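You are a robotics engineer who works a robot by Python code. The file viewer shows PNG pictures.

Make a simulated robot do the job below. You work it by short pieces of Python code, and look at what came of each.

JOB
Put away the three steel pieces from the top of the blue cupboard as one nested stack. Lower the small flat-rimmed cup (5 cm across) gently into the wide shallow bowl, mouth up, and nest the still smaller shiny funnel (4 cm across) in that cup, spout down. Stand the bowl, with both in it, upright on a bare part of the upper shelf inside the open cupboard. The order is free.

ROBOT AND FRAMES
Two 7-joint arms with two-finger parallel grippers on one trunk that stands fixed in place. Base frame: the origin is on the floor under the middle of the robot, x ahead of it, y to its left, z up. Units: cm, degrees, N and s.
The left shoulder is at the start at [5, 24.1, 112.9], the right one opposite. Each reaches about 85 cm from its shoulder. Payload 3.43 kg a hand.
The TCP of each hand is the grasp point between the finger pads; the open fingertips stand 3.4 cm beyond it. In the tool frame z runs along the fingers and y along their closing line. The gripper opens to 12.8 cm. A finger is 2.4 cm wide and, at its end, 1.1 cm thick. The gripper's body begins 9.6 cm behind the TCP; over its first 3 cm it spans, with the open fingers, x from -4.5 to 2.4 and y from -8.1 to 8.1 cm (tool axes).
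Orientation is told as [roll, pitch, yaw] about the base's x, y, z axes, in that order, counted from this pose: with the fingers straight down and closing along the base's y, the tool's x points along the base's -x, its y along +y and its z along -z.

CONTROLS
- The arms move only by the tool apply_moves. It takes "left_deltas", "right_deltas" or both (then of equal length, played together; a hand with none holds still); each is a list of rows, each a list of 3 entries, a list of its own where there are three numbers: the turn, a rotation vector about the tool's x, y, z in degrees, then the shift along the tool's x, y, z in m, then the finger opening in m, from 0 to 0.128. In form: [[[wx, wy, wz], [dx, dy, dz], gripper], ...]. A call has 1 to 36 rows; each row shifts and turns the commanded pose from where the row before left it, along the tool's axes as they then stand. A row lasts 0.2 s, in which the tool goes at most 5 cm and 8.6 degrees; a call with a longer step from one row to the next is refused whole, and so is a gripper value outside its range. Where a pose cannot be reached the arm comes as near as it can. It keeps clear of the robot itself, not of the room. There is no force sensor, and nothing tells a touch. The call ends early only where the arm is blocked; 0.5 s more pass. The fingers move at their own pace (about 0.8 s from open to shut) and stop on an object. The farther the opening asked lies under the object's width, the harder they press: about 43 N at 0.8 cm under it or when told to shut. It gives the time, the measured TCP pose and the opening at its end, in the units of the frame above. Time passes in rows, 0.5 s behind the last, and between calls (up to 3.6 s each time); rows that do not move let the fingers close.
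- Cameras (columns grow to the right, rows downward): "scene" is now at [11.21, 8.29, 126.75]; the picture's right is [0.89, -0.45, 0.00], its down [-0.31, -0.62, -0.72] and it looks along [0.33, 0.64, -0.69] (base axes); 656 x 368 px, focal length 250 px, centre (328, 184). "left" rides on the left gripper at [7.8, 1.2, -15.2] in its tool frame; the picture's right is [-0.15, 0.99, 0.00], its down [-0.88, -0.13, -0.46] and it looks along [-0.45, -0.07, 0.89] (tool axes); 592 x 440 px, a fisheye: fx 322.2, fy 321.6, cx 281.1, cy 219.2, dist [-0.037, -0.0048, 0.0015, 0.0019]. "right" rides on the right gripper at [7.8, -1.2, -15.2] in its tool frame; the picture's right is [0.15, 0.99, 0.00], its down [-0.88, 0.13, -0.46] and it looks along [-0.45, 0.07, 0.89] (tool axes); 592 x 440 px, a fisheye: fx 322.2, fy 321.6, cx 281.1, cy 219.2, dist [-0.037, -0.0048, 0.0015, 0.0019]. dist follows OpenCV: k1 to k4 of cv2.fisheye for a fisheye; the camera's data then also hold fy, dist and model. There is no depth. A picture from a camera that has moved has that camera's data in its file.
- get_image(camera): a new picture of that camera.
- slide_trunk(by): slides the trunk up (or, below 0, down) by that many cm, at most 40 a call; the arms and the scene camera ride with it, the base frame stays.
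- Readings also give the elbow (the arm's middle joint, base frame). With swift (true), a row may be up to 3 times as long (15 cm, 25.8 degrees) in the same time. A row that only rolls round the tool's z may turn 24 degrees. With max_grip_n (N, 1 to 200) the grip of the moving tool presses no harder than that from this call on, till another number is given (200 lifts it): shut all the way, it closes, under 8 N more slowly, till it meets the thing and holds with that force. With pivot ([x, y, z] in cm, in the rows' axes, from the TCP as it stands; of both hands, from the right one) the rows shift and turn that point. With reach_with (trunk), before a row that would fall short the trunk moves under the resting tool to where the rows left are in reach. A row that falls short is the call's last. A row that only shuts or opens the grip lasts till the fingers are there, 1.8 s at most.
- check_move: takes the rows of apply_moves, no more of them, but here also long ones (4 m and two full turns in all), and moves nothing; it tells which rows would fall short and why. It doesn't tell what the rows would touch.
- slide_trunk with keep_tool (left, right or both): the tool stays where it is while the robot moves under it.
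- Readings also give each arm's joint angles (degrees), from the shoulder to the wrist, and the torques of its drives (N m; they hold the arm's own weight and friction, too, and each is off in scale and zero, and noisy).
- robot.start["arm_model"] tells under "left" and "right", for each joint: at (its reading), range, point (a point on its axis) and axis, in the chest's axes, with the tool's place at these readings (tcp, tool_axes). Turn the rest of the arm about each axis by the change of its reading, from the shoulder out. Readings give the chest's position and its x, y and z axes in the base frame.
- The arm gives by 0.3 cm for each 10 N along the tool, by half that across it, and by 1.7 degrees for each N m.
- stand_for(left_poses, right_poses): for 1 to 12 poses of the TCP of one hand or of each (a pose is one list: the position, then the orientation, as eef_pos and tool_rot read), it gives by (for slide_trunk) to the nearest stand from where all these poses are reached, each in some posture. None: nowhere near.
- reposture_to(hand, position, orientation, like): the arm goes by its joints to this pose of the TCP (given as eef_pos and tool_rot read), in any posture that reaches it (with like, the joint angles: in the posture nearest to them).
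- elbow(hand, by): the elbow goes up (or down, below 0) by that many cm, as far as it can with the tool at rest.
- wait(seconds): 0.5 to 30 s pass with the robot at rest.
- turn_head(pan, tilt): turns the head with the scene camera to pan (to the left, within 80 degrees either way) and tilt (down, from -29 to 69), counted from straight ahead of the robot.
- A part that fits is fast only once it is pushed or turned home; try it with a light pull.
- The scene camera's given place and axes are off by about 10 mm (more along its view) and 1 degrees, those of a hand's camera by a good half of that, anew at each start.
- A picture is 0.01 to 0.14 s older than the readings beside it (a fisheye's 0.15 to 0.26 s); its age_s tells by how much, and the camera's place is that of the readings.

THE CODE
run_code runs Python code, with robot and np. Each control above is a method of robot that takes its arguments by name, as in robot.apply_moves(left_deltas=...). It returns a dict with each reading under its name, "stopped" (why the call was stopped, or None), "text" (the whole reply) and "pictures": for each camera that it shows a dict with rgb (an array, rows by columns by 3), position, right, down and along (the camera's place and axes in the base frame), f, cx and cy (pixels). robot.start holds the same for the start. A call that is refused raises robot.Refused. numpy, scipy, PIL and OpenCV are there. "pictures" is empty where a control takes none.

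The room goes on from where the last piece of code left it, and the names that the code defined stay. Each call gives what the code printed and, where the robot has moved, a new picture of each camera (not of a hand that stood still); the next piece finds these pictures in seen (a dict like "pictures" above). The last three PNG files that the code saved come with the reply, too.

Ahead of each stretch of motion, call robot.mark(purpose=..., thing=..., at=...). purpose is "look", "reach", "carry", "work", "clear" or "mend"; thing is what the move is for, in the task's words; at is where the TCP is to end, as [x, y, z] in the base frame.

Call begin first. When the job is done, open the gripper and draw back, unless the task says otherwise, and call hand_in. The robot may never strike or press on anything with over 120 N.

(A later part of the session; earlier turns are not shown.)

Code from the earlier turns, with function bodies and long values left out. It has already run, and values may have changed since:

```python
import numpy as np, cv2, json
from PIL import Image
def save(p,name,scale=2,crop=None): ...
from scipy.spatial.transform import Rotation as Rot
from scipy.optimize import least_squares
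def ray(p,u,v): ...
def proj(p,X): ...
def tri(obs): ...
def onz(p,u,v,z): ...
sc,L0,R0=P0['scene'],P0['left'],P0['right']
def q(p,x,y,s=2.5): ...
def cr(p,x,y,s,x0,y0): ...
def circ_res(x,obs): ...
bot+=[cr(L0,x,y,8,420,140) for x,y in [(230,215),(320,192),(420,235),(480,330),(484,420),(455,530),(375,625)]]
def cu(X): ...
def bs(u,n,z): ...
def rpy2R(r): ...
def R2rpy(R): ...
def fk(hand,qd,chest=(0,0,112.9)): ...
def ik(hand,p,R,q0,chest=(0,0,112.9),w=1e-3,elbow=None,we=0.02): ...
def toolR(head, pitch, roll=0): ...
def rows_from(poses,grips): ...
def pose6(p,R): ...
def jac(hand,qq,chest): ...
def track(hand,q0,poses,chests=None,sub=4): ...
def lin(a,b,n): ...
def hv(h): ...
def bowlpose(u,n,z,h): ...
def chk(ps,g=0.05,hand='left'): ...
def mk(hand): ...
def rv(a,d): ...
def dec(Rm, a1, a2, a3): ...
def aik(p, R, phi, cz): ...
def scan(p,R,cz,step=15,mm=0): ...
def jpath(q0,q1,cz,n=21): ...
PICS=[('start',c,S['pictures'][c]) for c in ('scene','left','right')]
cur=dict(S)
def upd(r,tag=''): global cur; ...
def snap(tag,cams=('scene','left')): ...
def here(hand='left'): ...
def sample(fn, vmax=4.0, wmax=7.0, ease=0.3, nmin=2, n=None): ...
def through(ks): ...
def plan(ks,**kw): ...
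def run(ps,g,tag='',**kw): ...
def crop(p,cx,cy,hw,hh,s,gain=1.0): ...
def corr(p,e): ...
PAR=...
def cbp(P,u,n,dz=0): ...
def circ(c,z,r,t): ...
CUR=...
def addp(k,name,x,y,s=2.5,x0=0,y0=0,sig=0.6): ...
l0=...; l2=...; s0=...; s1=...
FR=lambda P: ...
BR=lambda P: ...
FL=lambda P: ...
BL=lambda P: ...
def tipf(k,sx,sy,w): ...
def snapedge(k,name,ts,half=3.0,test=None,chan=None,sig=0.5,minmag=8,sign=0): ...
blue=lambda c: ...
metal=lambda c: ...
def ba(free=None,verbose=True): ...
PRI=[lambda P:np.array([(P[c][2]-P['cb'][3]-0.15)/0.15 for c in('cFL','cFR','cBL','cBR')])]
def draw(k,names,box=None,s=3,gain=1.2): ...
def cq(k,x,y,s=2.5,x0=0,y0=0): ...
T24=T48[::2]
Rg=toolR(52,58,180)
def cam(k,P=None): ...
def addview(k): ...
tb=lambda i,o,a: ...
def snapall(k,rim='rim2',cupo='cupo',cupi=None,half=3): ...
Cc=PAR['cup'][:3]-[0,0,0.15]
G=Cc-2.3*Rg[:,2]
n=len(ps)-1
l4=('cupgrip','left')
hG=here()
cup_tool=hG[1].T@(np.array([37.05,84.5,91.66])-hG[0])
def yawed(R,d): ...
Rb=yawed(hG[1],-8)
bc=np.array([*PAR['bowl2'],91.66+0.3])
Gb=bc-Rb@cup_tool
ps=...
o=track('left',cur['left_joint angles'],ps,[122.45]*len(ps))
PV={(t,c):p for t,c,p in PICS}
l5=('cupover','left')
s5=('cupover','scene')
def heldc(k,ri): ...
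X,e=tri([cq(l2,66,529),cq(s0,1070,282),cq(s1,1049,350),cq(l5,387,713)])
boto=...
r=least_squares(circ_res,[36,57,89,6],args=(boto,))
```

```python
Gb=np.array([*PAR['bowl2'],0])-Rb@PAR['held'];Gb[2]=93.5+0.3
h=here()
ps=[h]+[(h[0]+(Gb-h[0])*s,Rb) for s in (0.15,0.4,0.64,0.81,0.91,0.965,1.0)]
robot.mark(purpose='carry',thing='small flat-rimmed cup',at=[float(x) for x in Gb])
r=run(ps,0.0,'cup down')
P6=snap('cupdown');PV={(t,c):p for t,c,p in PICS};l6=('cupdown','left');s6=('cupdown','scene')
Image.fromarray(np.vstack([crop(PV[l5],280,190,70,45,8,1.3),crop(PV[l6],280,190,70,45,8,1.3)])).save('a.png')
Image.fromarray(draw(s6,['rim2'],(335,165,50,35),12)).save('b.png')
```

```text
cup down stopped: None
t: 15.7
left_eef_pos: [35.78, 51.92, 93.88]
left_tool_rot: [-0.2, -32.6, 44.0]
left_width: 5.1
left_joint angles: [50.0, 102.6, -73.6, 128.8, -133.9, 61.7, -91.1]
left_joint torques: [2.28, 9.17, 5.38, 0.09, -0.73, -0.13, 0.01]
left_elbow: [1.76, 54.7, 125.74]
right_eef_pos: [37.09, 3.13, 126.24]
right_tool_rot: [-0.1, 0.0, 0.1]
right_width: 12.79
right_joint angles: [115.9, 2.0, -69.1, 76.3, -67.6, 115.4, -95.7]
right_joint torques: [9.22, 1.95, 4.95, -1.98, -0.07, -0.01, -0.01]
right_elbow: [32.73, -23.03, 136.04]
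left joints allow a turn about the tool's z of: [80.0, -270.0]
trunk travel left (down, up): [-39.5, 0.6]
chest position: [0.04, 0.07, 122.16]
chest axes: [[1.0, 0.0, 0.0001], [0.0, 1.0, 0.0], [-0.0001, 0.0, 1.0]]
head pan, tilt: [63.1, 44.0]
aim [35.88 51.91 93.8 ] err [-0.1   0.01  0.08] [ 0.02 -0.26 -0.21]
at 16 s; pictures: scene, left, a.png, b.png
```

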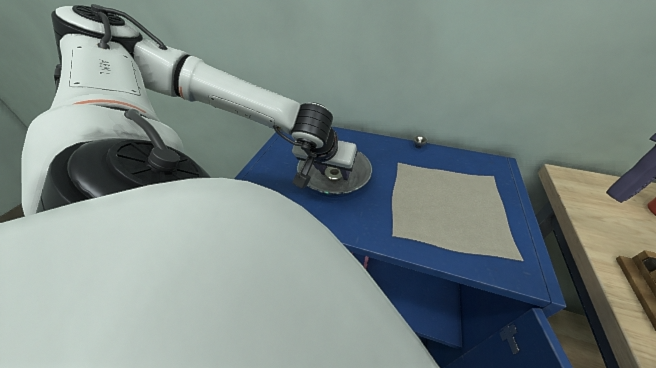

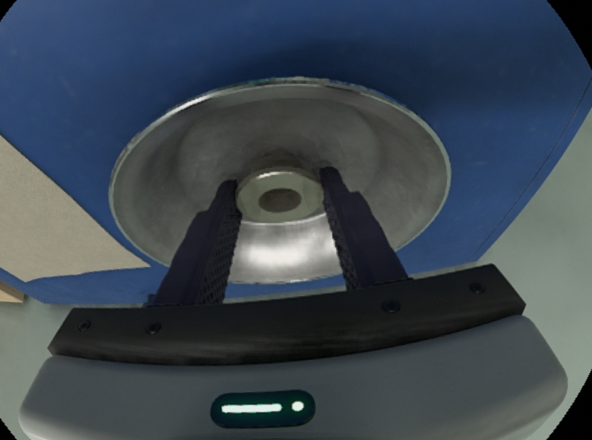

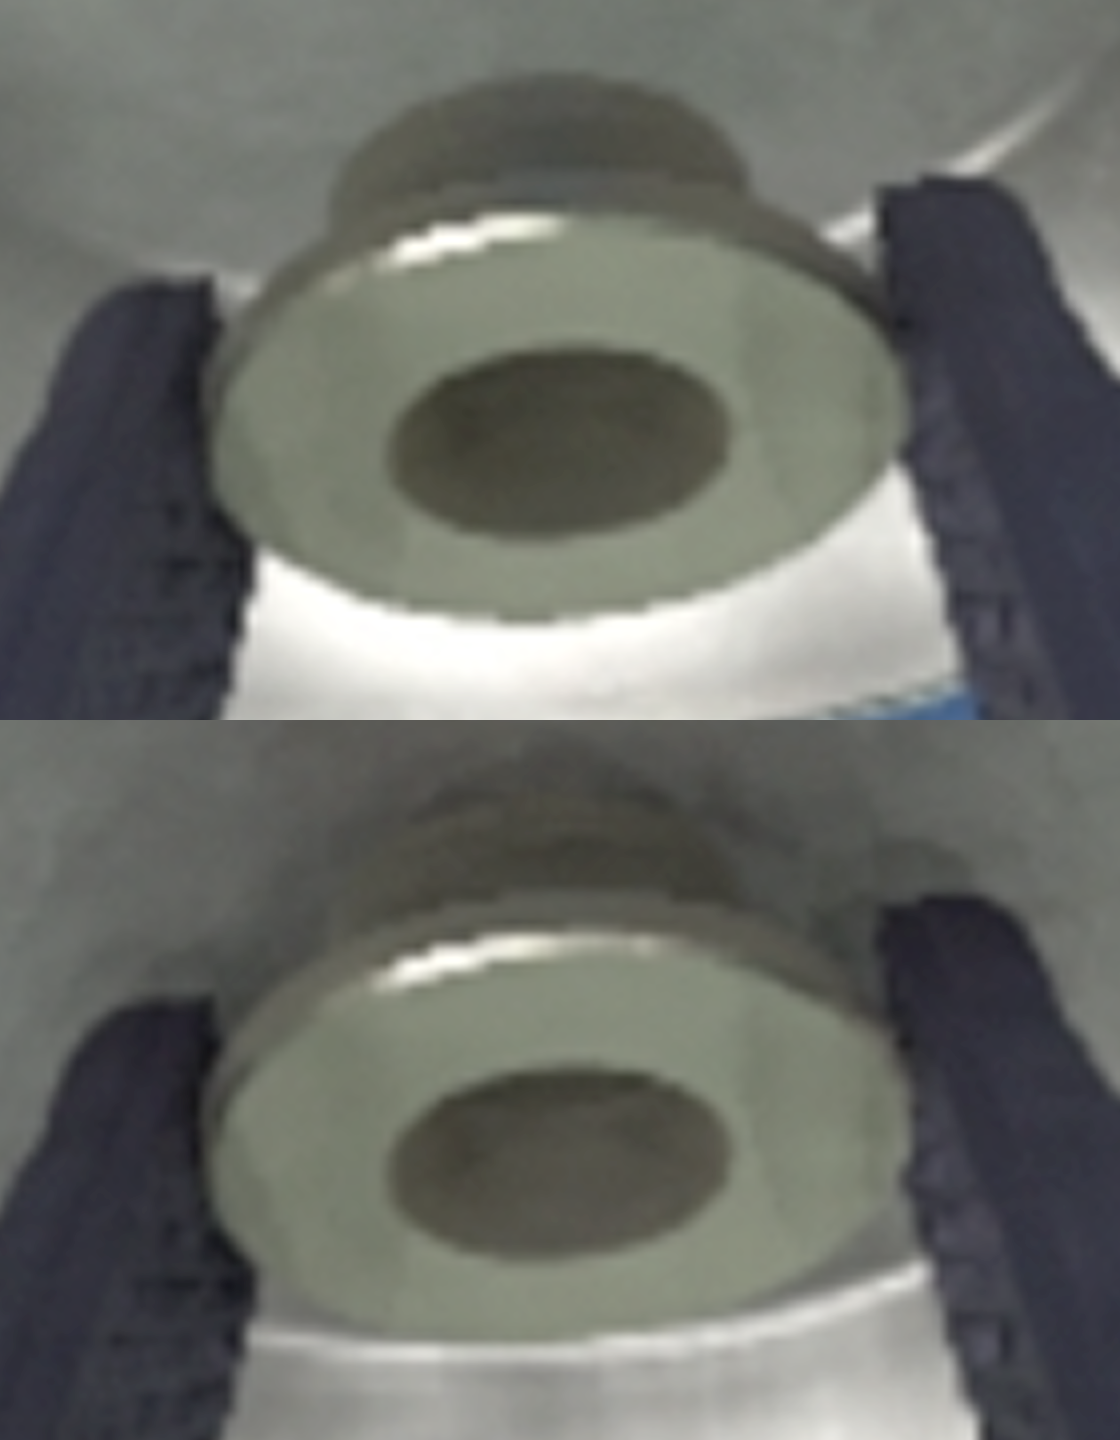

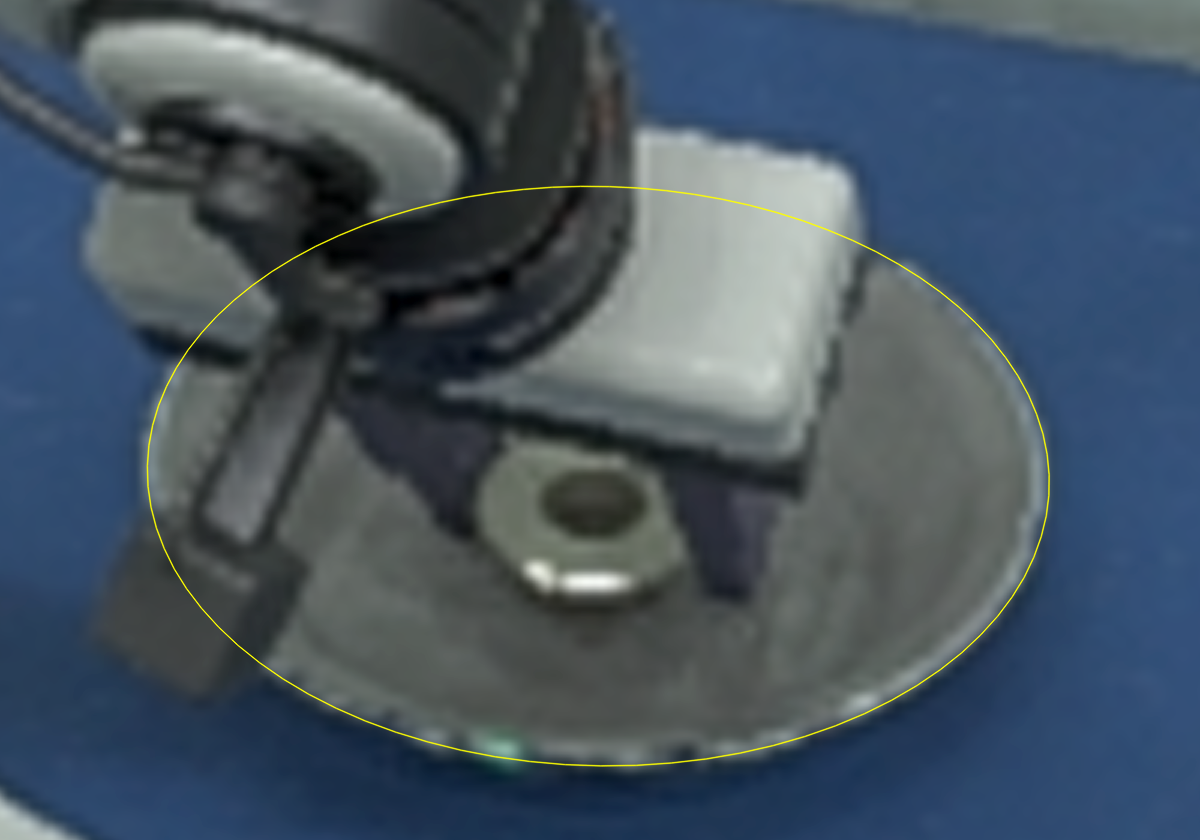

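```python
CZ=122.2
qn=np.array(cur['left_joint angles']);h=here()
F=PAR['fun'][:3].copy()
res_=[]
for pa,ha,pta in [([37,51,103],40,50),([40,49,103],25,42),([44,47,103],15,38),([48,45,104],10,35),([44,47,103],0,30),([52,45,104],5,35)]:
    ks=[h,(h[0]+[-0.5,-0.5,4.5],h[1]),(np.array(pa,float),toolR(ha,pta,180))]
    ps=[h]+sample(through(ks));o=track('left',qn,ps,[CZ]*len(ps));qa=o[-1][0]
    l1=sum(np.linalg.norm(b[0]-a[0]) for a,b in zip(ps[:-1],ps[1:]))
    print(pa,ha,pta,np.round(qa),o[-1][1].round(2),o[-1][2],'len',l1.round())
    for hb,ptb,back in [(30,45,11),(25,38,11)]:
        Rf=toolR(hb,ptb);pb=F-back*toolR(30,55)[:,2]
        for phi in (70,90,110):
            for q2,m,E,W in aik(pb,Rf,phi,CZ):
                if m>0 and q2[5]<0 and q2[1]<90:
                    dev,ln,T,X=jpath(qa,q2,CZ);print('     ',hb,ptb,phi,np.round(q2).astype(int),np.round(E),'dev',round(dev),'len',round(ln+l1),'zmin',T[:,2].min().round(),'nmax',max(cu(t)[1] for t in T).round())
```

```text
[37, 51, 103] 40 50 [  56.  108.  -64.  136. -129.   68.  -97.] 0.0 [ -1.04  54.14 127.39] len 10.0
      30 45 70 [  52   60  -45   87   37  -70 -128] [ 19.  50. 113.] dev 27 len 91 zmin 101.0 nmax 40.0
      30 45 90 [  80   66  -84   87   47  -60 -117] [ 19.  52. 120.] dev 22 len 79 zmin 100.0 nmax 39.0
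      30 45 110 [ 110   63 -127   87   55  -49 -106] [ 20.  51. 126.] dev 22 len 74 zmin 99.0 nmax 37.0
      25 38 70 [  42   62  -37   92   32  -61 -129] [ 16.  51. 112.] dev 27 len 88 zmin 101.0 nmax 38.0
      25 38 90 [  72   70  -79   92   38  -53 -115] [ 17.  53. 119.] dev 22 len 76 zmin 100.0 nmax 37.0
      25 38 110 [ 110   67 -128   92   41  -44 -100] [ 18.  52. 126.] dev 22 len 72 zmin 99.0 nmax 37.0
[40, 49, 103] 25 42 [  55.  110.  -70.  137. -142.   52. -101.] 0.0 [ -1.8   53.9  127.81] len 12.0
      30 45 70 [  52   60  -45   87   37  -70 -128] [ 19.  50. 113.] dev 25 len 88 zmin 101.0 nmax 40.0
      30 45 90 [  80   66  -84   87   47  -60 -117] [ 19.  52. 120.] dev 19 len 74 zmin 101.0 nmax 39.0
      30 45 110 [ 110   63 -127   87   55  -49 -106] [ 20.  51. 126.] dev 19 len 68 zmin 99.0 nmax 37.0
      25 38 70 [  42   62  -37   92   32  -61 -129] [ 16.  51. 112.] dev 25 len 84 zmin 101.0 nmax 39.0
      25 38 90 [  72   70  -79   92   38  -53 -115] [ 17.  53. 119.] dev 19 len 71 zmin 101.0 nmax 38.0
      25 38 110 [ 110   67 -128   92   41  -44 -100] [ 18.  52. 126.] dev 19 len 66 zmin 99.0 nmax 37.0
[44, 47, 103] 15 38 [  55.  106.  -71.  133. -146.   44. -106.] 0.0 [  0.11  54.49 126.5 ] len 16.0
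      30 45 70 [  52   60  -45   87   37  -70 -128] [ 19.  50. 113.] dev 24 len 87 zmin 101.0 nmax 41.0
      30 45 90 [  80   66  -84   87   47  -60 -117] [ 19.  52. 120.] dev 18 len 74 zmin 101.0 nmax 39.0
      30 45 110 [ 110   63 -127   87   55  -49 -106] [ 20.  51. 126.] dev 17 len 67 zmin 100.0 nmax 37.0
      25 38 70 [  42   62  -37   92   32  -61 -129] [ 16.  51. 112.] dev 24 len 84 zmin 101.0 nmax 39.0
      25 38 90 [  72   70  -79   92   38  -53 -115] [ 17.  53. 119.] dev 18 len 71 zmin 101.0 nmax 38.0
      25 38 110 [ 110   67 -128   92   41  -44 -100] [ 18.  52. 126.] dev 17 len 65 zmin 99.0 nmax 37.0
[48, 45, 104] 10 35 [  54.   99.  -68.  129. -146.   43. -110.] 0.0 [  2.98  55.02 124.59] len 21.0
      30 45 70 [  52   60  -45   87   37  -70 -128] [ 19.  50. 113.] dev 24 len 90 zmin 101.0 nmax 41.0
      30 45 90 [  80   66  -84   87   47  -60 -117] [ 19.  52. 120.] dev 19 len 78 zmin 101.0 nmax 39.0
      30 45 110 [ 110   63 -127   87   55  -49 -106] [ 20.  51. 126.] dev 17 len 71 zmin 101.0 nmax 37.0
      25 38 70 [  42   62  -37   92   32  -61 -129] [ 16.  51. 112.] dev 23 len 87 zmin 101.0 nmax 39.0
      25 38 90 [  72   70  -79   92   38  -53 -115] [ 17.  53. 119.] dev 18 len 74 zmin 101.0 nmax 38.0
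      25 38 110 [ 110   67 -128   92   41  -44 -100] [ 18.  52. 126.] dev 16 len 69 zmin 101.0 nmax 37.0
[44, 47, 103] 0 30 [  61.  111.  -85.  128. -160.   18. -108.] 0.0 [ -3.13  53.73 126.91] len 16.0
      30 45 70 [  52   60  -45   87   37  -70 -128] [ 19.  50. 113.] dev 23 len 81 zmin 101.0 nmax 41.0
      30 45 90 [  80   66  -84   87   47  -60 -117] [ 19.  52. 120.] dev 16 len 66 zmin 101.0 nmax 41.0
      30 45 110 [ 110   63 -127   87   55  -49 -106] [ 20.  51. 126.] dev 11 len 54 zmin 101.0 nmax 38.0
      25 38 70 [  42   62  -37   92   32  -61 -129] [ 16.  51. 112.] dev 22 len 77 zmin 101.0 nmax 40.0
      25 38 90 [  72   70  -79   92   38  -53 -115] [ 17.  53. 119.] dev 15 len 62 zmin 101.0 nmax 39.0
      25 38 110 [ 110   67 -128   92   41  -44 -100] [ 18.  52. 126.] dev 11 len 51 zmin 101.0 nmax 37.0
[52, 45, 104] 5 35 [  54.   93.  -65.  120. -138.   39. -122.] 0.0 [  5.62  55.17 122.81] len 24.0
      30 45 70 [  52   60  -45   87   37  -70 -128] [ 19.  50. 113.] dev 23 len 90 zmin 101.0 nmax 41.0
      30 45 90 [  80   66  -84   87   47  -60 -117] [ 19.  52. 120.] dev 18 len 78 zmin 101.0 nmax 40.0
      30 45 110 [ 110   63 -127   87   55  -49 -106] [ 20.  51. 126.] dev 16 len 71 zmin 101.0 nmax 37.0
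      25 38 70 [  42   62  -37   92   32  -61 -129] [ 16.  51. 112.] dev 22 len 86 zmin 101.0 nmax 39.0
      25 38 90 [  72   70  -79   92   38  -53 -115] [ 17.  53. 119.] dev 17 len 74 zmin 101.0 nmax 38.0
      25 38 110 [ 110   67 -128   92   41  -44 -100] [ 18.  52. 126.] dev 15 len 68 zmin 101.0 nmax 37.0
at 16 s; pictures: none, as the robot has not moved
```

```python
O=np.array([PAR['cb'][0],PAR['cb'][1],0]);_a=np.radians(PAR['cb'][2]);N=np.array([np.cos(_a),np.sin(_a),0]);U=np.array([-np.sin(_a),np.cos(_a),0])
def CU(X): X=np.atleast_2d(X);return np.stack([(X-O)@U,(X-O)@N,X[:,2]],1)
BOX={'top':([0,0,86.3],[75.3,45.2,89.35]),'rside':([0,0,0],[2.3,45,89]),'lside':([73,0,0],[75.3,45,89]),'post':([35.2,0.3,0],[40,3.5,88]),'shelf':([0,2,45],[75,45,47.3]),'pink':([32,10,47],[67,28,56]),'wall':([-50,46.5,0],[150,60,200])}
def dbox(Q,b): return np.linalg.norm(np.maximum(np.maximum(np.array(b[0])-Q,Q-np.array(b[1])),0),axis=1)
def ddoor(Q,a,b):
    a=np.array(a,float);b=np.array(b,float);d=b-a;t=np.clip((Q[:,:2]-a)@d/(d@d),0,1)
    return np.hypot(np.maximum(np.linalg.norm(Q[:,:2]-a-t[:,None]*d,axis=1)-1,0),np.maximum(Q[:,2]-86.3,0))
def denv(X,r,skip=()):
    Q=CU(X);o={k:(dbox(Q,b)-r).min() for k,b in BOX.items() if k not in skip}
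    o['doorR']=(ddoor(Q,[1,-1.5],[-6,-34.5])-r).min();o['doorL']=(ddoor(Q,[73.5,-1.5],[78,-35])-r).min()
    k=min(o,key=o.get);return round(float(o[k]),1),k
HB=np.array([[x,y,z] for x in(-4.5,-1,2.4) for y in(-8.1,-4,0,4,8.1) for z in(-9.6,-13,-15.5)])
def clear(qq,cz,C=None):
    x,R,P,A=fk('left',qq,(0,0,cz));s=np.linspace(0,1,9)[:,None]
    o={'up':denv(P[1]+(P[3]-P[1])*s,7),'fore':denv(P[3]+(P[5]-P[3])*s,(7-2*s[:,0])),'wr':denv(np.array([P[5],x-17*R[:,2]]),np.array([6.5,5])),
       'body':denv(x+HB@R.T,0.3),'cam':denv(np.array([x+R@[8.2,1.2,-16]]),2.8)}
    if C is not None:
        o['bowl']=denv(np.vstack([circ(C,C[2]+4.4,9.8,T24),circ(C,C[2]+2.2,8.4,T24),circ(C,C[2],6.6,T24)]),0)
    return o
def sim(q0,ks,cz=CZ,n=10,show=True):
    qq=np.array(q0,float)
    for a,b in zip(ks[:-1],ks[1:]):
        o=track('left',qq,lin(a,b,n),[cz]*n);qq=o[-1][0]
        if show:
            c=clear(qq,cz);k=min(c,key=lambda k:c[k][0]);print('   ',np.round(qq).astype(int),max(x[1] for x in o).round(1),'E',np.round(o[-1][2]),c['up'],c['fore'])
    return qq
bc=np.array([*PAR['bowl2'],0])
def bgrip(C,h,pit=52): return (np.array(C,float)+[0,0,3.3]-8.7*hv(h),toolR(h,pit,-90))
for phi in (70,80,90):
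    Rf=toolR(27,42);pb=F-11*toolR(30,55)[:,2]
    q2=[s[0] for s in aik(pb,Rf,phi,CZ) if s[1]>0 and s[0][5]<0 and s[0][1]<90][0];print(phi,np.round(q2))
    Rf2=toolR(32,50);Rn=toolR(32,50)
    ks=[(pb,Rf),(F-2.4*Rf2[:,2],Rf2),(F+[-6,-3,9],Rf2),(bc+[0,0,101]-2.4*Rn[:,2],Rn),(bc+[0,0,93]-2.4*Rn[:,2],Rn),(bc+[0,0,101]-2.4*Rn[:,2],Rn)]
    qq=sim(q2,ks)
    for h0 in (65,75,10):
        print('  h0',h0);sim(qq,[ks[-1],bgrip(bc+[0,0,94],h0),bgrip(bc+[0,0,89.35],h0)])
```

```text
70 [  47.   62.  -41.   90.   36.  -66. -130.]
    [  54   48  -44   63   36  -63 -138] 0.0 E [ 23.  46. 111.] (14.2, 'top') (14.2, 'top')
    [  53   58  -41   84   40  -76 -132] 0.0 E [ 20.  50. 113.] (16.4, 'top') (16.4, 'top')
    [ 36 122 -56 136  52 -45 -99] 0.0 E [ -3.  51. 135.] (33.6, 'top') (26.6, 'top')
    [ 36 111 -70 133  30 -46 -86] 0.0 E [  0.  54. 130.] (32.8, 'top') (18.6, 'top')
    [ 36 122 -56 136  52 -45 -99] 0.0 E [ -3.  51. 135.] (33.6, 'top') (26.6, 'top')
  h0 65
    [  48   86  -63  141   43 -102   29] 0.0 E [  8.  55. 120.] (24.0, 'top') (21.7, 'top')
    [ 43  84 -68 138  35 -97  33] 0.0 E [  9.  55. 119.] (22.5, 'top') (17.1, 'top')
  h0 75
    [  45   76  -56  135   45 -113   34] 0.0 E [ 12.  54. 117.] (20.4, 'top') (20.4, 'top')
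    [  40   75  -61  132   39 -108   37] 0.0 E [ 12.  54. 115.] (19.0, 'top') (16.9, 'top')
  h0 10
    [ 57 132 -91 135  62 -21 -55] 0.0 E [-11.  49. 133.] (33.6, 'top') (21.5, 'top')
    [  68  127 -105  132   47  -22  -48] 0.0 E [-11.  50. 128.] (32.9, 'doorL') (16.9, 'top')
80 [  59.   66.  -59.   90.   40.  -61. -124.]
    [  62   52  -61   63   44  -58 -132] 0.0 E [ 24.  47. 113.] (17.1, 'top') (15.9, 'wall')
    [  64   62  -59   84   46  -71 -126] 0.0 E [ 20.  51. 116.] (19.7, 'top') (19.7, 'top')
    [  54  117  -67  136   53  -53 -107] 0.0 E [ -5.  53. 130.] (33.4, 'top') (26.6, 'top')
    [ 52 110 -82 133  32 -49 -93] 0.0 E [ -2.  54. 128.] (31.7, 'top') (18.6, 'top')
    [  54  117  -67  136   53  -53 -107] 0.0 E [ -5.  53. 130.] (33.4, 'top') (26.6, 'top')
  h0 65
    [  62   87  -78  141   44 -101   30] 0.0 E [  9.  55. 121.] (24.5, 'top') (21.7, 'top')
    [ 57  84 -83 138  36 -97  34] 0.0 E [ 10.  55. 120.] (23.2, 'top') (17.1, 'top')
  h0 75
    [  60   78  -72  135   48 -110   37] 0.0 E [ 12.  54. 119.] (22.2, 'top') (21.6, 'top')
    [  55   76  -77  132   41 -105   40] 0.0 E [ 13.  54. 117.] (20.8, 'top') (16.9, 'top')
  h0 10
    [ 69 132 -96 135  67 -29 -64] 0.0 E [-13.  48. 129.] (33.2, 'doorL') (21.5, 'top')
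    [  76  128 -109  132   53  -27  -57] 0.0 E [-12.  50. 126.] (31.5, 'doorL') (16.9, 'top')
90 [  76.   68.  -82.   90.   44.  -57. -117.]
    [  74   54  -83   63   52  -53 -126] 0.0 E [ 24.  48. 117.] (20.7, 'top') (15.9, 'wall')
    [  80   65  -82   84   52  -65 -121] 0.0 E [ 20.  51. 120.] (23.4, 'top') (20.8, 'wall')
    [  77  115  -84  136   54  -62 -114] 0.0 E [ -6.  53. 125.] (30.3, 'top') (26.6, 'top')
    [  74  110  -99  133   34  -53 -101] 0.0 E [ -3.  54. 124.] (29.1, 'top') (18.6, 'top')
    [  77  115  -84  136   54  -62 -114] 0.0 E [ -6.  53. 125.] (30.3, 'top') (26.6, 'top')
  h0 65
    [  83   87  -99  141   44 -100   31] 0.0 E [  9.  55. 121.] (25.1, 'top') (21.7, 'top')
    [  77   84 -104  138   37  -95   36] 0.0 E [ 10.  55. 121.] (24.2, 'top') (17.1, 'top')
  h0 75
    [  80   79  -94  135   50 -107   40] 0.0 E [ 13.  54. 121.] (24.3, 'top') (21.6, 'top')
    [  74   76  -98  132   44 -102   44] 0.0 E [ 14.  54. 119.] (23.1, 'top') (16.9, 'top')
  h0 10
    [  89  135 -104  135   69  -42  -73] 0.0 E [-16.  47. 122.] (28.9, 'doorL') (21.5, 'top')
    [  92  133 -116  132   59  -36  -69] 0.0 E [-15.  48. 121.] (27.6, 'doorL') (16.9, 'top')
at 16 s; pictures: none, as the robot has not moved
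```

```python
def cpose(C,h,a=0,pit=52):
    p,R=bgrip(C,h,pit)
    if a:
        pc=p+1.8*R[:,2];R=R@rv([0,1,0],a);p=pc-1.8*R[:,2]
    return p,R
def carry_sim(q0,K,a=0,n=8,show=True):
    qq=np.array(q0,float);worst=[]
    for A_,B_ in zip(K[:-1],K[1:]):
        A_=np.array(A_,float);B_=np.array(B_,float);mn=(99,'');er=0
        for s in np.linspace(0,1,n+1)[1:]:
            k=A_+(B_-A_)*s;C=bs(*k[:3]);o=track('left',qq,[cpose(C,k[3],a)],[k[4]]);qq=o[0][0];er=max(er,o[0][1])
            c=clear(qq,k[4],C)
            for kk,v in c.items():
                if kk=='bowl' and (v[1]=='shelf' or (v[1]=='top' and k[2]>89)):continue
                if v[0]<mn[0]:mn=(v[0],kk+'-'+v[1])
        if show:print('  ',B_,np.round(qq).astype(int),round(er,1),'E',np.round(cu(o[0][2])),'W',np.round(o[0][3]),mn)
    return qq
u0,n0,_=cu(bc);print(u0,n0)
def Cw(W,h): return cu(np.array([W[0],W[1],0])+23.2*hv(h))[:2]
for h0,phi in [(65,90),(65,65),(62,40),(62,10)]:
    s=[s for s in aik(*cpose(bs(u0,n0,89.35),h0),phi,CZ) if s[0][5]<0 and s[0][1]<90 and abs(s[0][2])<147 and -66<s[0][0]]
    if not s:print('none',h0,phi);continue
    print(h0,phi,np.round(s[0][0]),s[0][1].round(1),np.round(cu(s[0][2])))
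    K=[(u0,n0,89.35,h0,CZ),(*Cw((28,31),h0-5),91.5,h0-5,CZ),(*Cw((28.5,28),20),91.5,20,CZ),(*Cw((29,24),-20),91.5,-20,CZ),(10.5,-12,91.3,-50,CZ),(13,-12,82,-48,CZ),(15,-10,72,-35,CZ),(16,-4,62,-10,CZ),(16,-4,52,-10,CZ-10),(18,14.5,49,25,CZ-10)]
    carry_sim(s[0][0],K)
```

```text
49.00215260509368 18.88020306975189
65 90 [  12.   80.  -36.  138.   33. -101.   28.] 6.1 [ 71.  -0. 116.]
   [ 45.83  19.72  91.5   60.   122.2 ] [  17   77  -34  138   34 -103   21] 0.0 E [ 70.   0. 115.] W [ 28.  31. 113.] (5.8, 'body-top')
   [ 27.55  16.53  91.5   20.   122.2 ] [ 24  69 -40 139  30 -87 -12] 0.0 E [ 67.   1. 112.] W [ 28.  28. 113.] (7.7, 'body-top')
   [ 13.18   2.8   91.5  -20.   122.2 ] [ 32  60 -48 138  37 -74 -43] 0.0 E [ 63.   2. 109.] W [ 29.  24. 113.] (8.0, 'body-top')
   [ 10.5 -12.   91.3 -50.  122.2] [ 35  56 -54 141  48 -67 -67] 0.0 E [ 61.   2. 108.] W [ 27.  21. 113.] (8.8, 'body-top')
   [ 13.  -12.   82.  -48.  122.2] [ 20  59 -60 135  30 -53 -66] 0.0 E [ 64.  -1. 106.] W [ 25.  23. 104.] (2.2, 'bowl-top')
   [ 15.  -10.   72.  -35.  122.2] [  4  51 -59 123   4 -47 -51] 0.0 E [ 66.  -6. 101.] W [21. 22. 94.] (1.9, 'cam-top')
   [ 16.   -4.   62.  -10.  122.2] [ -6  31 -51 100 -19 -47 -31] 0.0 E [ 63. -15.  95.] W [21. 17. 84.] (2.4, 'cam-top')
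   [ 16.   -4.   52.  -10.  112.2] [ -6  31 -51 100 -19 -47 -31] 0.0 E [ 63. -15.  85.] W [21. 17. 74.] (4.2, 'up-doorL')
   [ 18.   14.5  49.   25.  112.2] [  7  16 -37  74 -21 -54 -16] 0.0 E [ 53. -15.  82.] W [35. 18. 71.] (-0.0, 'cam-post')
65 65 [ -10.   58.   -5.  138.   18. -111.    6.] 4.1 [ 71.  -6. 106.]
   [ 45.83  19.72  91.5   60.   122.2 ] [  -2   58   -8  138   21 -113    1] 0.0 E [ 69.  -4. 106.] W [ 28.  31. 113.] (5.8, 'body-top')
   [ 27.55  16.53  91.5   20.   122.2 ] [  9  58 -21 139  25 -93 -24] 0.0 E [ 66.  -2. 106.] W [ 28.  28. 113.] (7.7, 'body-top')
   [ 13.18   2.8   91.5  -20.   122.2 ] [ 19  52 -33 138  35 -80 -52] 0.0 E [ 62.  -1. 104.] W [ 29.  24. 113.] (7.6, 'up-top')
   [ 10.5 -12.   91.3 -50.  122.2] [ 23  50 -41 141  47 -74 -74] 0.0 E [ 61.  -1. 104.] W [ 27.  21. 113.] (7.2, 'up-top')
   [ 13.  -12.   82.  -48.  122.2] [  8  53 -45 135  32 -58 -75] 0.0 E [ 65.  -4. 103.] W [ 25.  23. 104.] (2.2, 'bowl-top')
   [ 15.  -10.   72.  -35.  122.2] [ -8  45 -45 123   8 -48 -64] 0.0 E [ 67. -10.  99.] W [21. 22. 94.] (1.9, 'cam-top')
   [ 16.   -4.   62.  -10.  122.2] [-15  23 -37 100 -17 -43 -47] 0.0 E [ 63. -20.  94.] W [21. 17. 84.] (2.4, 'cam-top')
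   [ 16.   -4.   52.  -10.  112.2] [-15  23 -37 100 -17 -43 -47] 0.0 E [ 63. -20.  84.] W [21. 17. 74.] (4.5, 'bowl-rside')
   [ 18.   14.5  49.   25.  112.2] [  2   6 -21  74 -27 -49 -29] 0.0 E [ 51. -20.  81.] W [35. 18. 71.] (-0.0, 'cam-post')
62 40 [ -13.   34.    8.  139.    1. -112.  -23.] 3.1 [ 67. -14.  97.]
   [ 44.64  20.    91.5   57.   122.2 ] [  -4   42    0  138    9 -115  -18] 0.0 E [66. -9. 99.] W [ 28.  31. 113.] (5.8, 'body-top')
   [ 27.55  16.53  91.5   20.   122.2 ] [  3  45 -11 139  19 -98 -37] 0.0 E [ 64.  -6. 100.] W [ 28.  28. 113.] (5.5, 'up-top')
   [ 13.18   2.8   91.5  -20.   122.2 ] [ 13  43 -24 138  33 -86 -61] 0.0 E [ 61.  -4. 100.] W [ 29.  24. 113.] (4.6, 'up-top')
   [ 10.5 -12.   91.3 -50.  122.2] [ 16  43 -32 141  45 -81 -80] 0.0 E [ 60.  -4. 100.] W [ 27.  21. 113.] (4.5, 'up-top')
   [ 13.  -12.   82.  -48.  122.2] [ -1  47 -35 135  33 -62 -84] 0.0 E [ 66.  -7. 100.] W [ 25.  23. 104.] (2.2, 'bowl-top')
   [ 15.  -10.   72.  -35.  122.2] [-15  38 -35 123  11 -49 -76] 0.0 E [ 68. -14.  98.] W [21. 22. 94.] (1.9, 'cam-top')
   [ 16.   -4.   62.  -10.  122.2] [-20  15 -27 100 -15 -41 -60] 0.0 E [ 63. -25.  93.] W [21. 17. 84.] (2.4, 'cam-top')
   [ 16.   -4.   52.  -10.  112.2] [-20  15 -27 100 -15 -41 -60] 0.0 E [ 63. -25.  83.] W [21. 17. 74.] (4.5, 'bowl-rside')
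   [ 18.   14.5  49.   25.  112.2] [  0  -2  -9  74 -32 -45 -40] 0.0 E [ 49. -24.  81.] W [35. 18. 71.] (-0.0, 'cam-post')
62 10 [  -6.    7.   18.  139.  -19. -107.  -53.] 4.5 [ 56. -22.  92.]
   [ 44.64  20.    91.5   57.   122.2 ] [   1    9   13  138  -19 -112  -56] 0.0 E [ 54. -18.  92.] W [ 28.  31. 113.] (5.8, 'body-top')
   [ 27.55  16.53  91.5   20.   122.2 ] [   1   11    5  139    0 -104  -71] 0.0 E [ 54. -17.  92.] W [ 28.  28. 113.] (7.8, 'body-top')
   [ 13.18   2.8   91.5  -20.   122.2 ] [   4   13   -6  138   20 -100  -89] 0.0 E [ 54. -16.  92.] W [ 29.  24. 113.] (8.0, 'body-top')
   [ 10.5 -12.   91.3 -50.  122.2] [   3   16  -13  141   35 -101 -103] 0.0 E [ 54. -16.  92.] W [ 27.  21. 113.] (8.8, 'body-top')
   [ 13.  -12.   82.  -48.  122.2] [ -15   19  -12  135   30  -79 -112] 0.0 E [ 62. -21.  93.] W [ 25.  23. 104.] (2.2, 'bowl-top')
   [ 15.  -10.   72.  -35.  122.2] [ -28   12  -12  123   18  -57 -112] 0.0 E [ 64. -28.  94.] W [21. 22. 94.] (1.9, 'cam-top')
   [ 16.   -4.   62.  -10.  122.2] [ -27   -8   -5  100   -4  -37 -100] 0.0 E [ 57. -36.  94.] W [21. 17. 84.] (2.4, 'cam-top')
   [ 16.   -4.   52.  -10.  112.2] [ -27   -8   -5  100   -4  -37 -100] 0.0 E [ 57. -36.  84.] W [21. 17. 74.] (4.5, 'bowl-rside')
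   [ 18.   14.5  49.   25.  112.2] [  2 -23  21  74 -38 -32 -68] 0.0 E [ 41. -30.  83.] W [35. 18. 71.] (-0.0, 'cam-post')
at 16 s; pictures: none, as the robot has not moved
```

```python
h=here();h1=(h[0]+[0,0,-0.15],h[1])
pa=(np.array([44,47,103.]),toolR(2,31,180))
ks=[h1,(h1[0]+[-0.4,-0.4,4.5],h1[1]),(np.array([38.5,50,101.5]),toolR(28,48,180)),pa]
tail=sample(through(ks),vmax=3.0,wmax=7.5)
ps=[h,h1,h1,h1]+tail
gs=[0,0,0.066]+[0.07]*len(tail)
print(len(ps),chk(ps))
o=track('left',cur['left_joint angles'],ps,[CZ]*len(ps));print(np.round(o[-1][0]))
print('lowest tip corner along the way',[round(min((p+R@[sx*1.2,0,3.4])[2] for sx in(1,-1)),1) for p,R in tail])
robot.mark(purpose='clear',thing='small flat-rimmed cup',at=[44,47,103])
r=run(ps,gs,'release cup')
P7=snap('cupleft');PV={(t,c):p for t,c,p in PICS};l7=('cupleft','left');s7=('cupleft','scene')
Image.fromarray(draw(s7,['rim2','funo'],(365,165,80,50),8)).save('b.png')
Image.fromarray(draw(l7,['rim2','funo','back'],s=2.5)).save('a.png')
```

```text
15 every row is in reach
[  59.  111.  -82.  129. -158.   21. -107.]
lowest tip corner along the way [np.float64(91.3), np.float64(92.9), np.float64(95.3), np.float64(96.9), np.float64(97.8), np.float64(98.5), np.float64(99.1), np.float64(99.7), np.float64(100.0), np.float64(100.1), np.float64(100.2)]
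release cup stopped: None
t: 19.4
left_eef_pos: [44.01, 46.92, 102.93]
left_tool_rot: [-0.1, -58.8, 1.8]
left_width: 7.04
left_joint angles: [62.0, 110.6, -84.3, 128.7, -155.6, 21.0, -110.2]
left_joint torques: [2.29, 7.31, 6.21, 0.46, -0.44, -0.55, 0.01]
left_elbow: [-3.0, 53.97, 126.62]
right_eef_pos: [37.15, 3.12, 126.44]
right_tool_rot: [-0.1, 0.0, 0.1]
right_width: 12.79
right_joint angles: [115.8, 2.0, -69.1, 76.4, -67.6, 115.4, -95.7]
right_joint torques: [8.94, 1.91, 4.82, -1.72, -0.08, -0.07, 0.02]
right_elbow: [32.66, -23.08, 136.57]
left joints allow a turn about the tool's z of: [70.0, -350.0]
trunk travel left (down, up): [-39.5, 0.6]
chest position: [0.07, -0.04, 122.19]
chest axes: [[1.0, 0.0, 0.0], [0.0, 1.0, 0.0001], [0.0, -0.0001, 1.0]]
head pan, tilt: [63.1, 44.0]
aim [ 44.  47. 103.] err [ 0.01 -0.08 -0.07] [-0.06  0.2  -0.29]
at 19 s; pictures: scene, left, b.png, a.png
```

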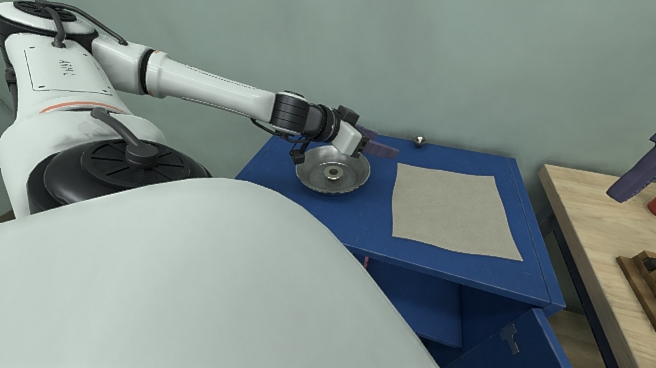

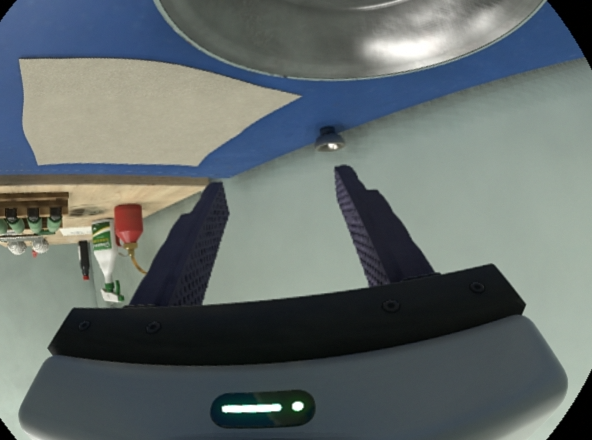

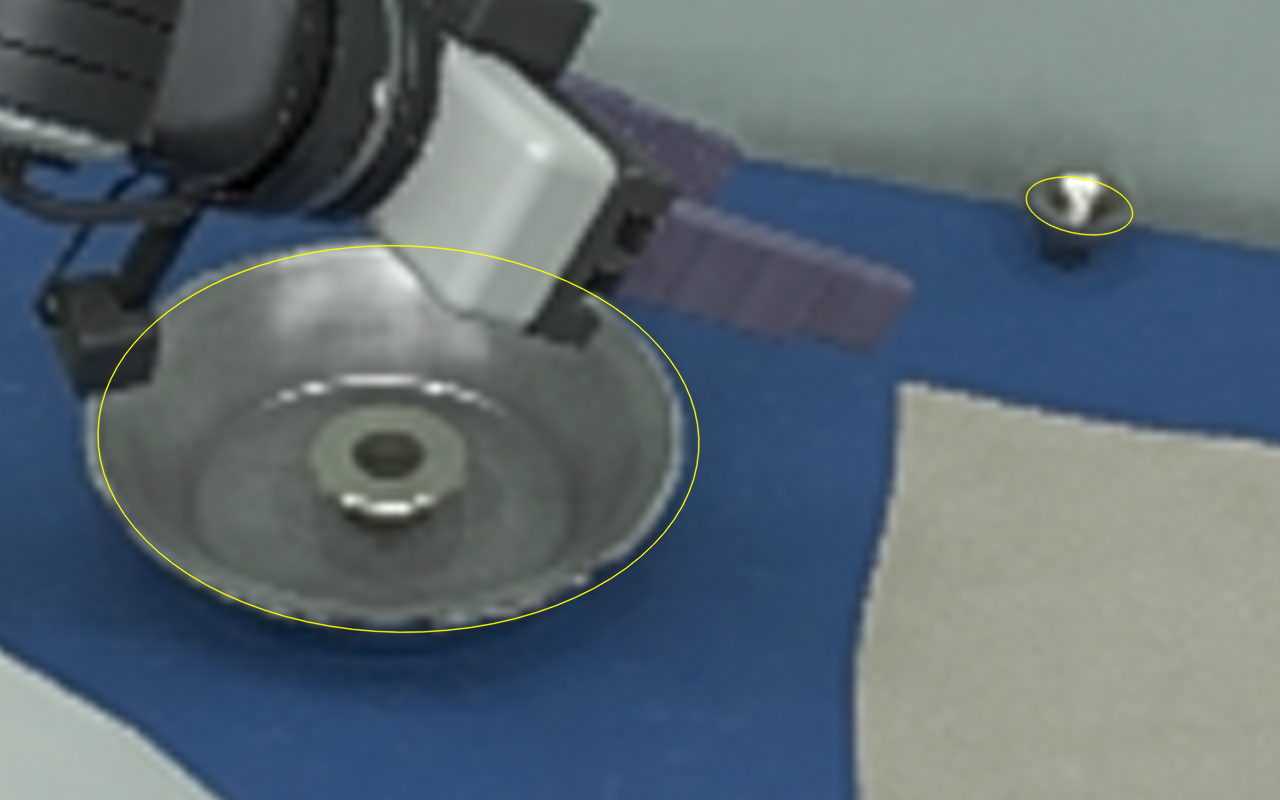

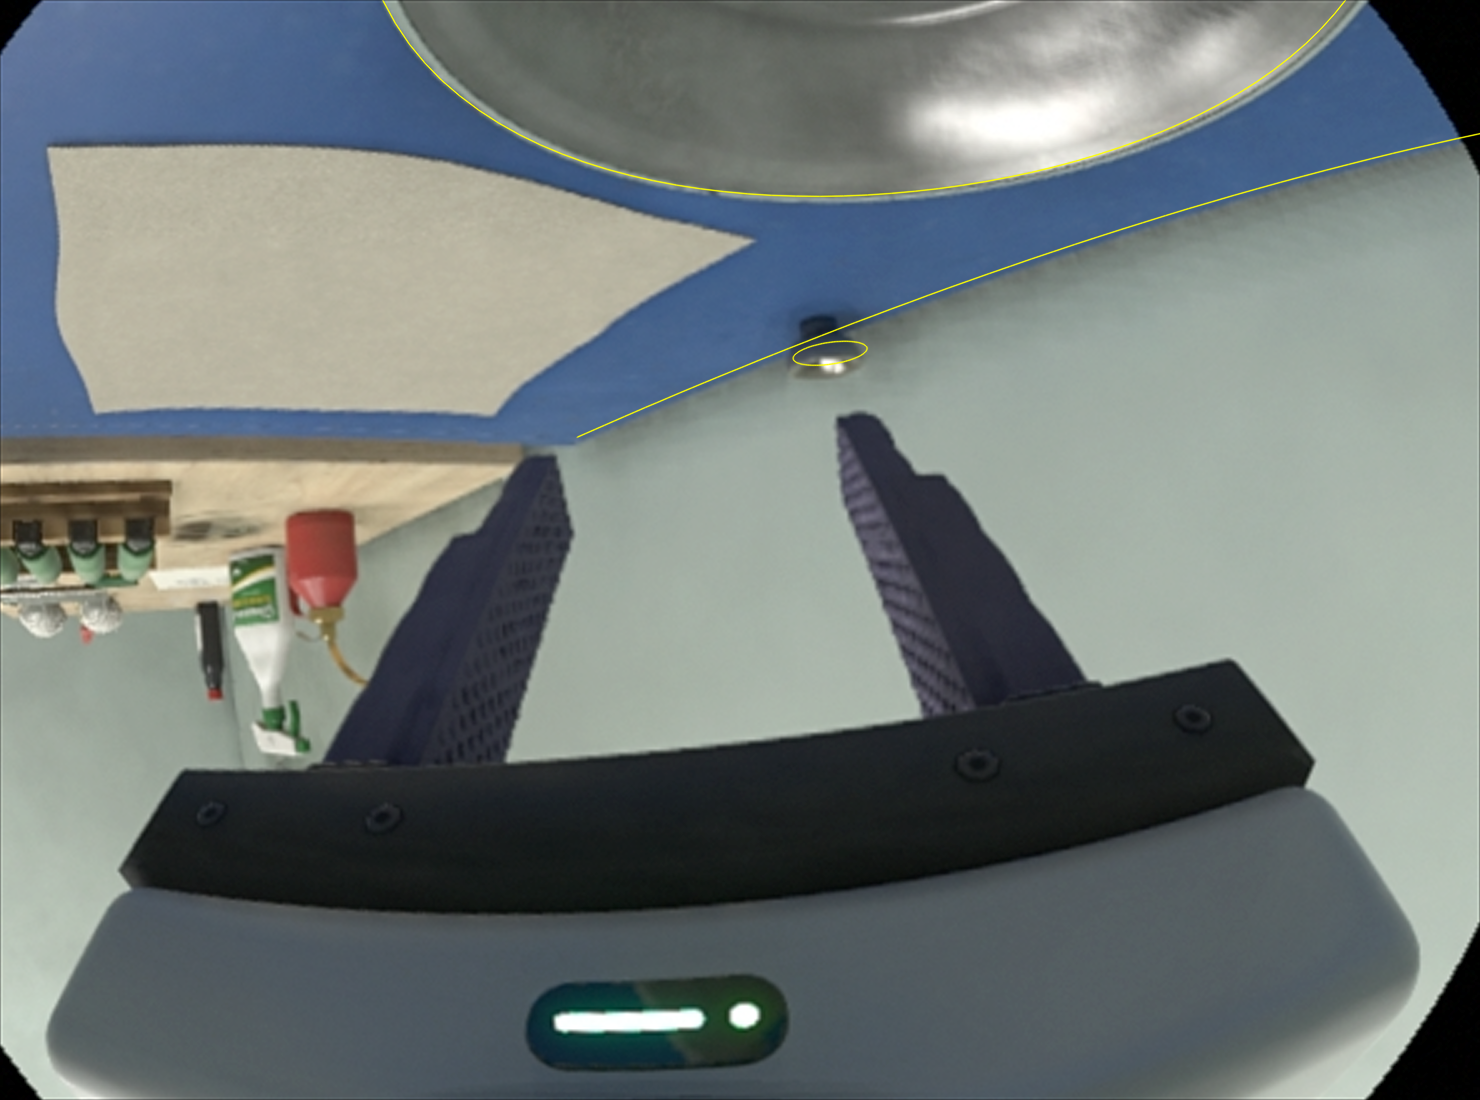

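```python
def camR(p):
    Rc=np.stack([p['right'],p['down'],p['along']],1).astype(float);u_,s_,vt=np.linalg.svd(Rc);return u_@vt
ms=[(p['tcp'][1].T@(p['position']-p['tcp'][0]),p['tcp'][1].T@camR(p)) for t,c,p in PICS if c=='left' and p.get('tcp') is not None]
for m in ms: print(m[0],Rot.from_matrix(m[1]).as_rotvec(degrees=True))
old=PV[l7]
P8=snap('cupleft2');PV={(t,c):p for t,c,p in PICS};l8=('cupleft2','left');s8=('cupleft2','scene')
print(old['position'],PV[l8]['position'],seen['left']['position'],old['along'],PV[l8]['along'],old['age_s'],PV[l8]['age_s'])
g1=cv2.cvtColor(old['rgb'],cv2.COLOR_RGB2GRAY).astype(np.float32)[20:170,10:400];g2=cv2.cvtColor(PV[l8]['rgb'],cv2.COLOR_RGB2GRAY).astype(np.float32)[20:170,10:400]
print(cv2.phaseCorrelate(g1,g2))
Image.fromarray(draw(l8,['rim2','funo','back'],s=2.5)).save('a.png')
Image.fromarray(crop(PV[l8],330,140,30,24,20,1.5)).save('b.png')
```

```text
[  7.64   1.19 -15.12] [-20.   -23.25  96.4 ]
[  7.75   1.24 -15.14] [-20.1  -23.18  96.34]
[  7.83   1.15 -15.1 ] [-19.87 -23.36  96.3 ]
[  7.73   0.91 -15.25] [-19.89 -23.22  96.43]
[  7.77   1.16 -15.17] [-20.07 -23.23  96.27]
[  7.74   1.04 -15.15] [-20.08 -23.2   96.4 ]
[  7.82   1.22 -15.17] [-20.14 -23.19  96.38]
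[ 26.96  47.63 104.1 ] [ 26.96  47.63 104.1 ] [ 26.96  47.63 104.1 ] [ 1.   -0.04 -0.07] [ 1.   -0.04 -0.07] 0.182 0.182
((-0.007408350310129208, 0.009786552379964064), 0.9930234451293946)
at 19 s; pictures: a.png, b.png
```

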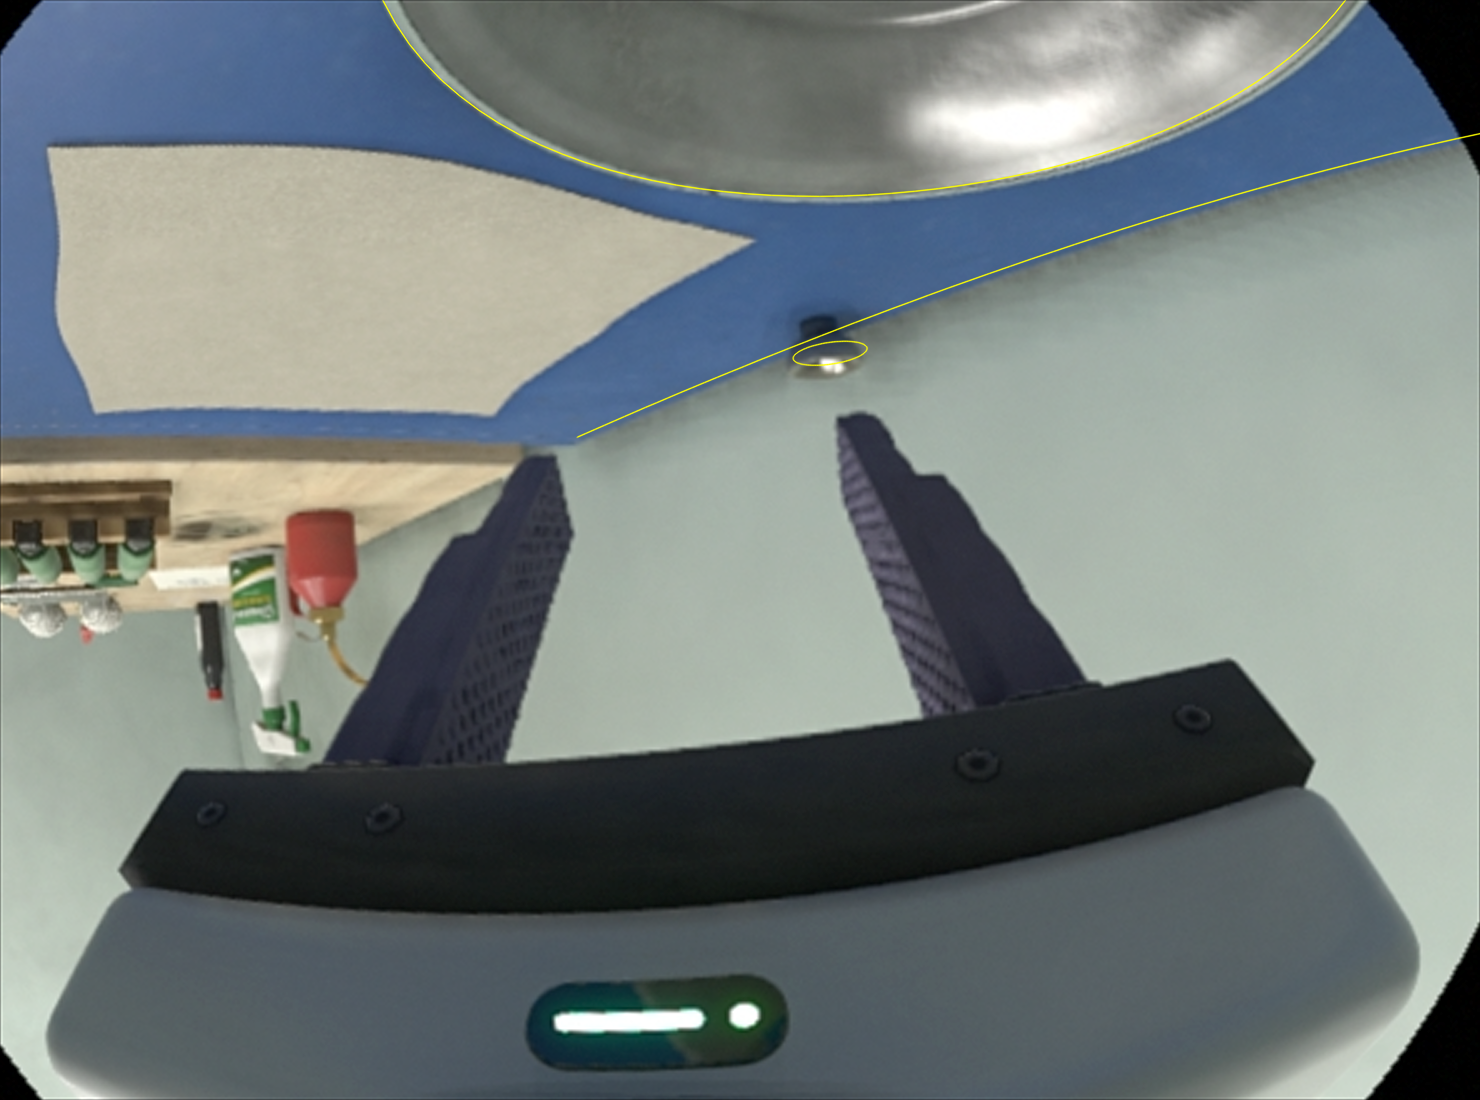

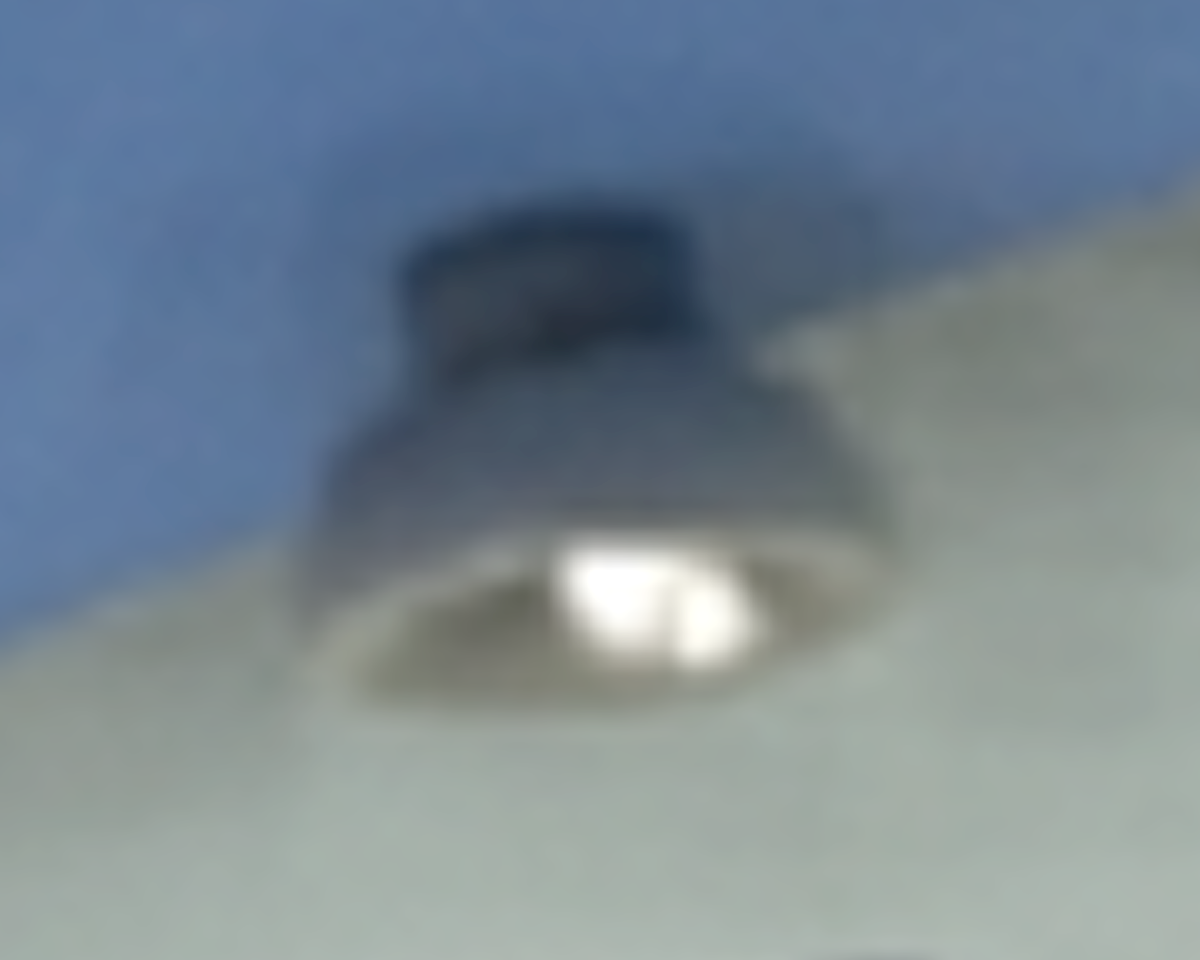

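```python
qa=np.array(cur['left_joint angles'])
F=np.array([67.7,54.5,92.0])
for hb,ptb,back,phi in [(25,42,12,90),(25,42,12,100),(25,48,12,95),(22,45,13,95)]:
    Rf=toolR(hb,ptb);pb=F-back*toolR(28,58)[:,2]
    q2=[s[0] for s in aik(pb,Rf,phi,CZ) if s[1]>0 and s[0][5]<0 and s[0][1]<90][0]
    dev,ln,T,X=jpath(qa,q2,CZ);mn=(99,)
    for s in np.linspace(0,1,21):
        c=clear(qa+(q2-qa)*s,CZ)
        for k,v in c.items():
            if v[0]<mn[0]:mn=(v[0],k,v[1])
    tips=np.array([x[0]+3.4*x[1][:,2] for x in X])
    print(hb,ptb,back,phi,pb,np.round(q2),'dev',round(dev,1),'len',round(ln),mn,'tip nmax',CU(tips)[:,1].max().round(1),'zmin',tips[:,2].min().round(1))
print(np.round(T[::2]))
```

```text
25 42 12 90 [ 62.09  51.51 102.18] [  79.   70.  -83.   90.   47.  -56. -121.] dev 14.8 len 48 (11.6, 'body', 'wall') tip nmax 41.9 zmin 99.9
25 42 12 100 [ 62.09  51.51 102.18] [  99.   69. -109.   90.   50.  -50. -115.] dev 11.9 len 41 (11.3, 'body', 'top') tip nmax 40.6 zmin 99.9
25 48 12 95 [ 62.09  51.51 102.18] [  93.   67.  -98.   85.   58.  -56. -125.] dev 13.0 len 46 (10.4, 'body', 'wall') tip nmax 42.7 zmin 99.6
22 45 13 95 [ 61.62  51.27 103.02] [  94.   70.  -99.   89.   56.  -53. -126.] dev 12.6 len 44 (11.2, 'body', 'wall') tip nmax 41.5 zmin 100.6
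[[ 44.  47. 103.]
 [ 46.  44. 103.]
 [ 49.  41. 105.]
 [ 52.  40. 108.]
 [ 55.  41. 112.]
 [ 58.  44. 114.]
 [ 61.  48. 115.]
 [ 62.  52. 113.]
 [ 63.  54. 110.]
 [ 63.  54. 107.]
 [ 62.  51. 103.]]
at 19 s; pictures: none, as the robot has not moved
```

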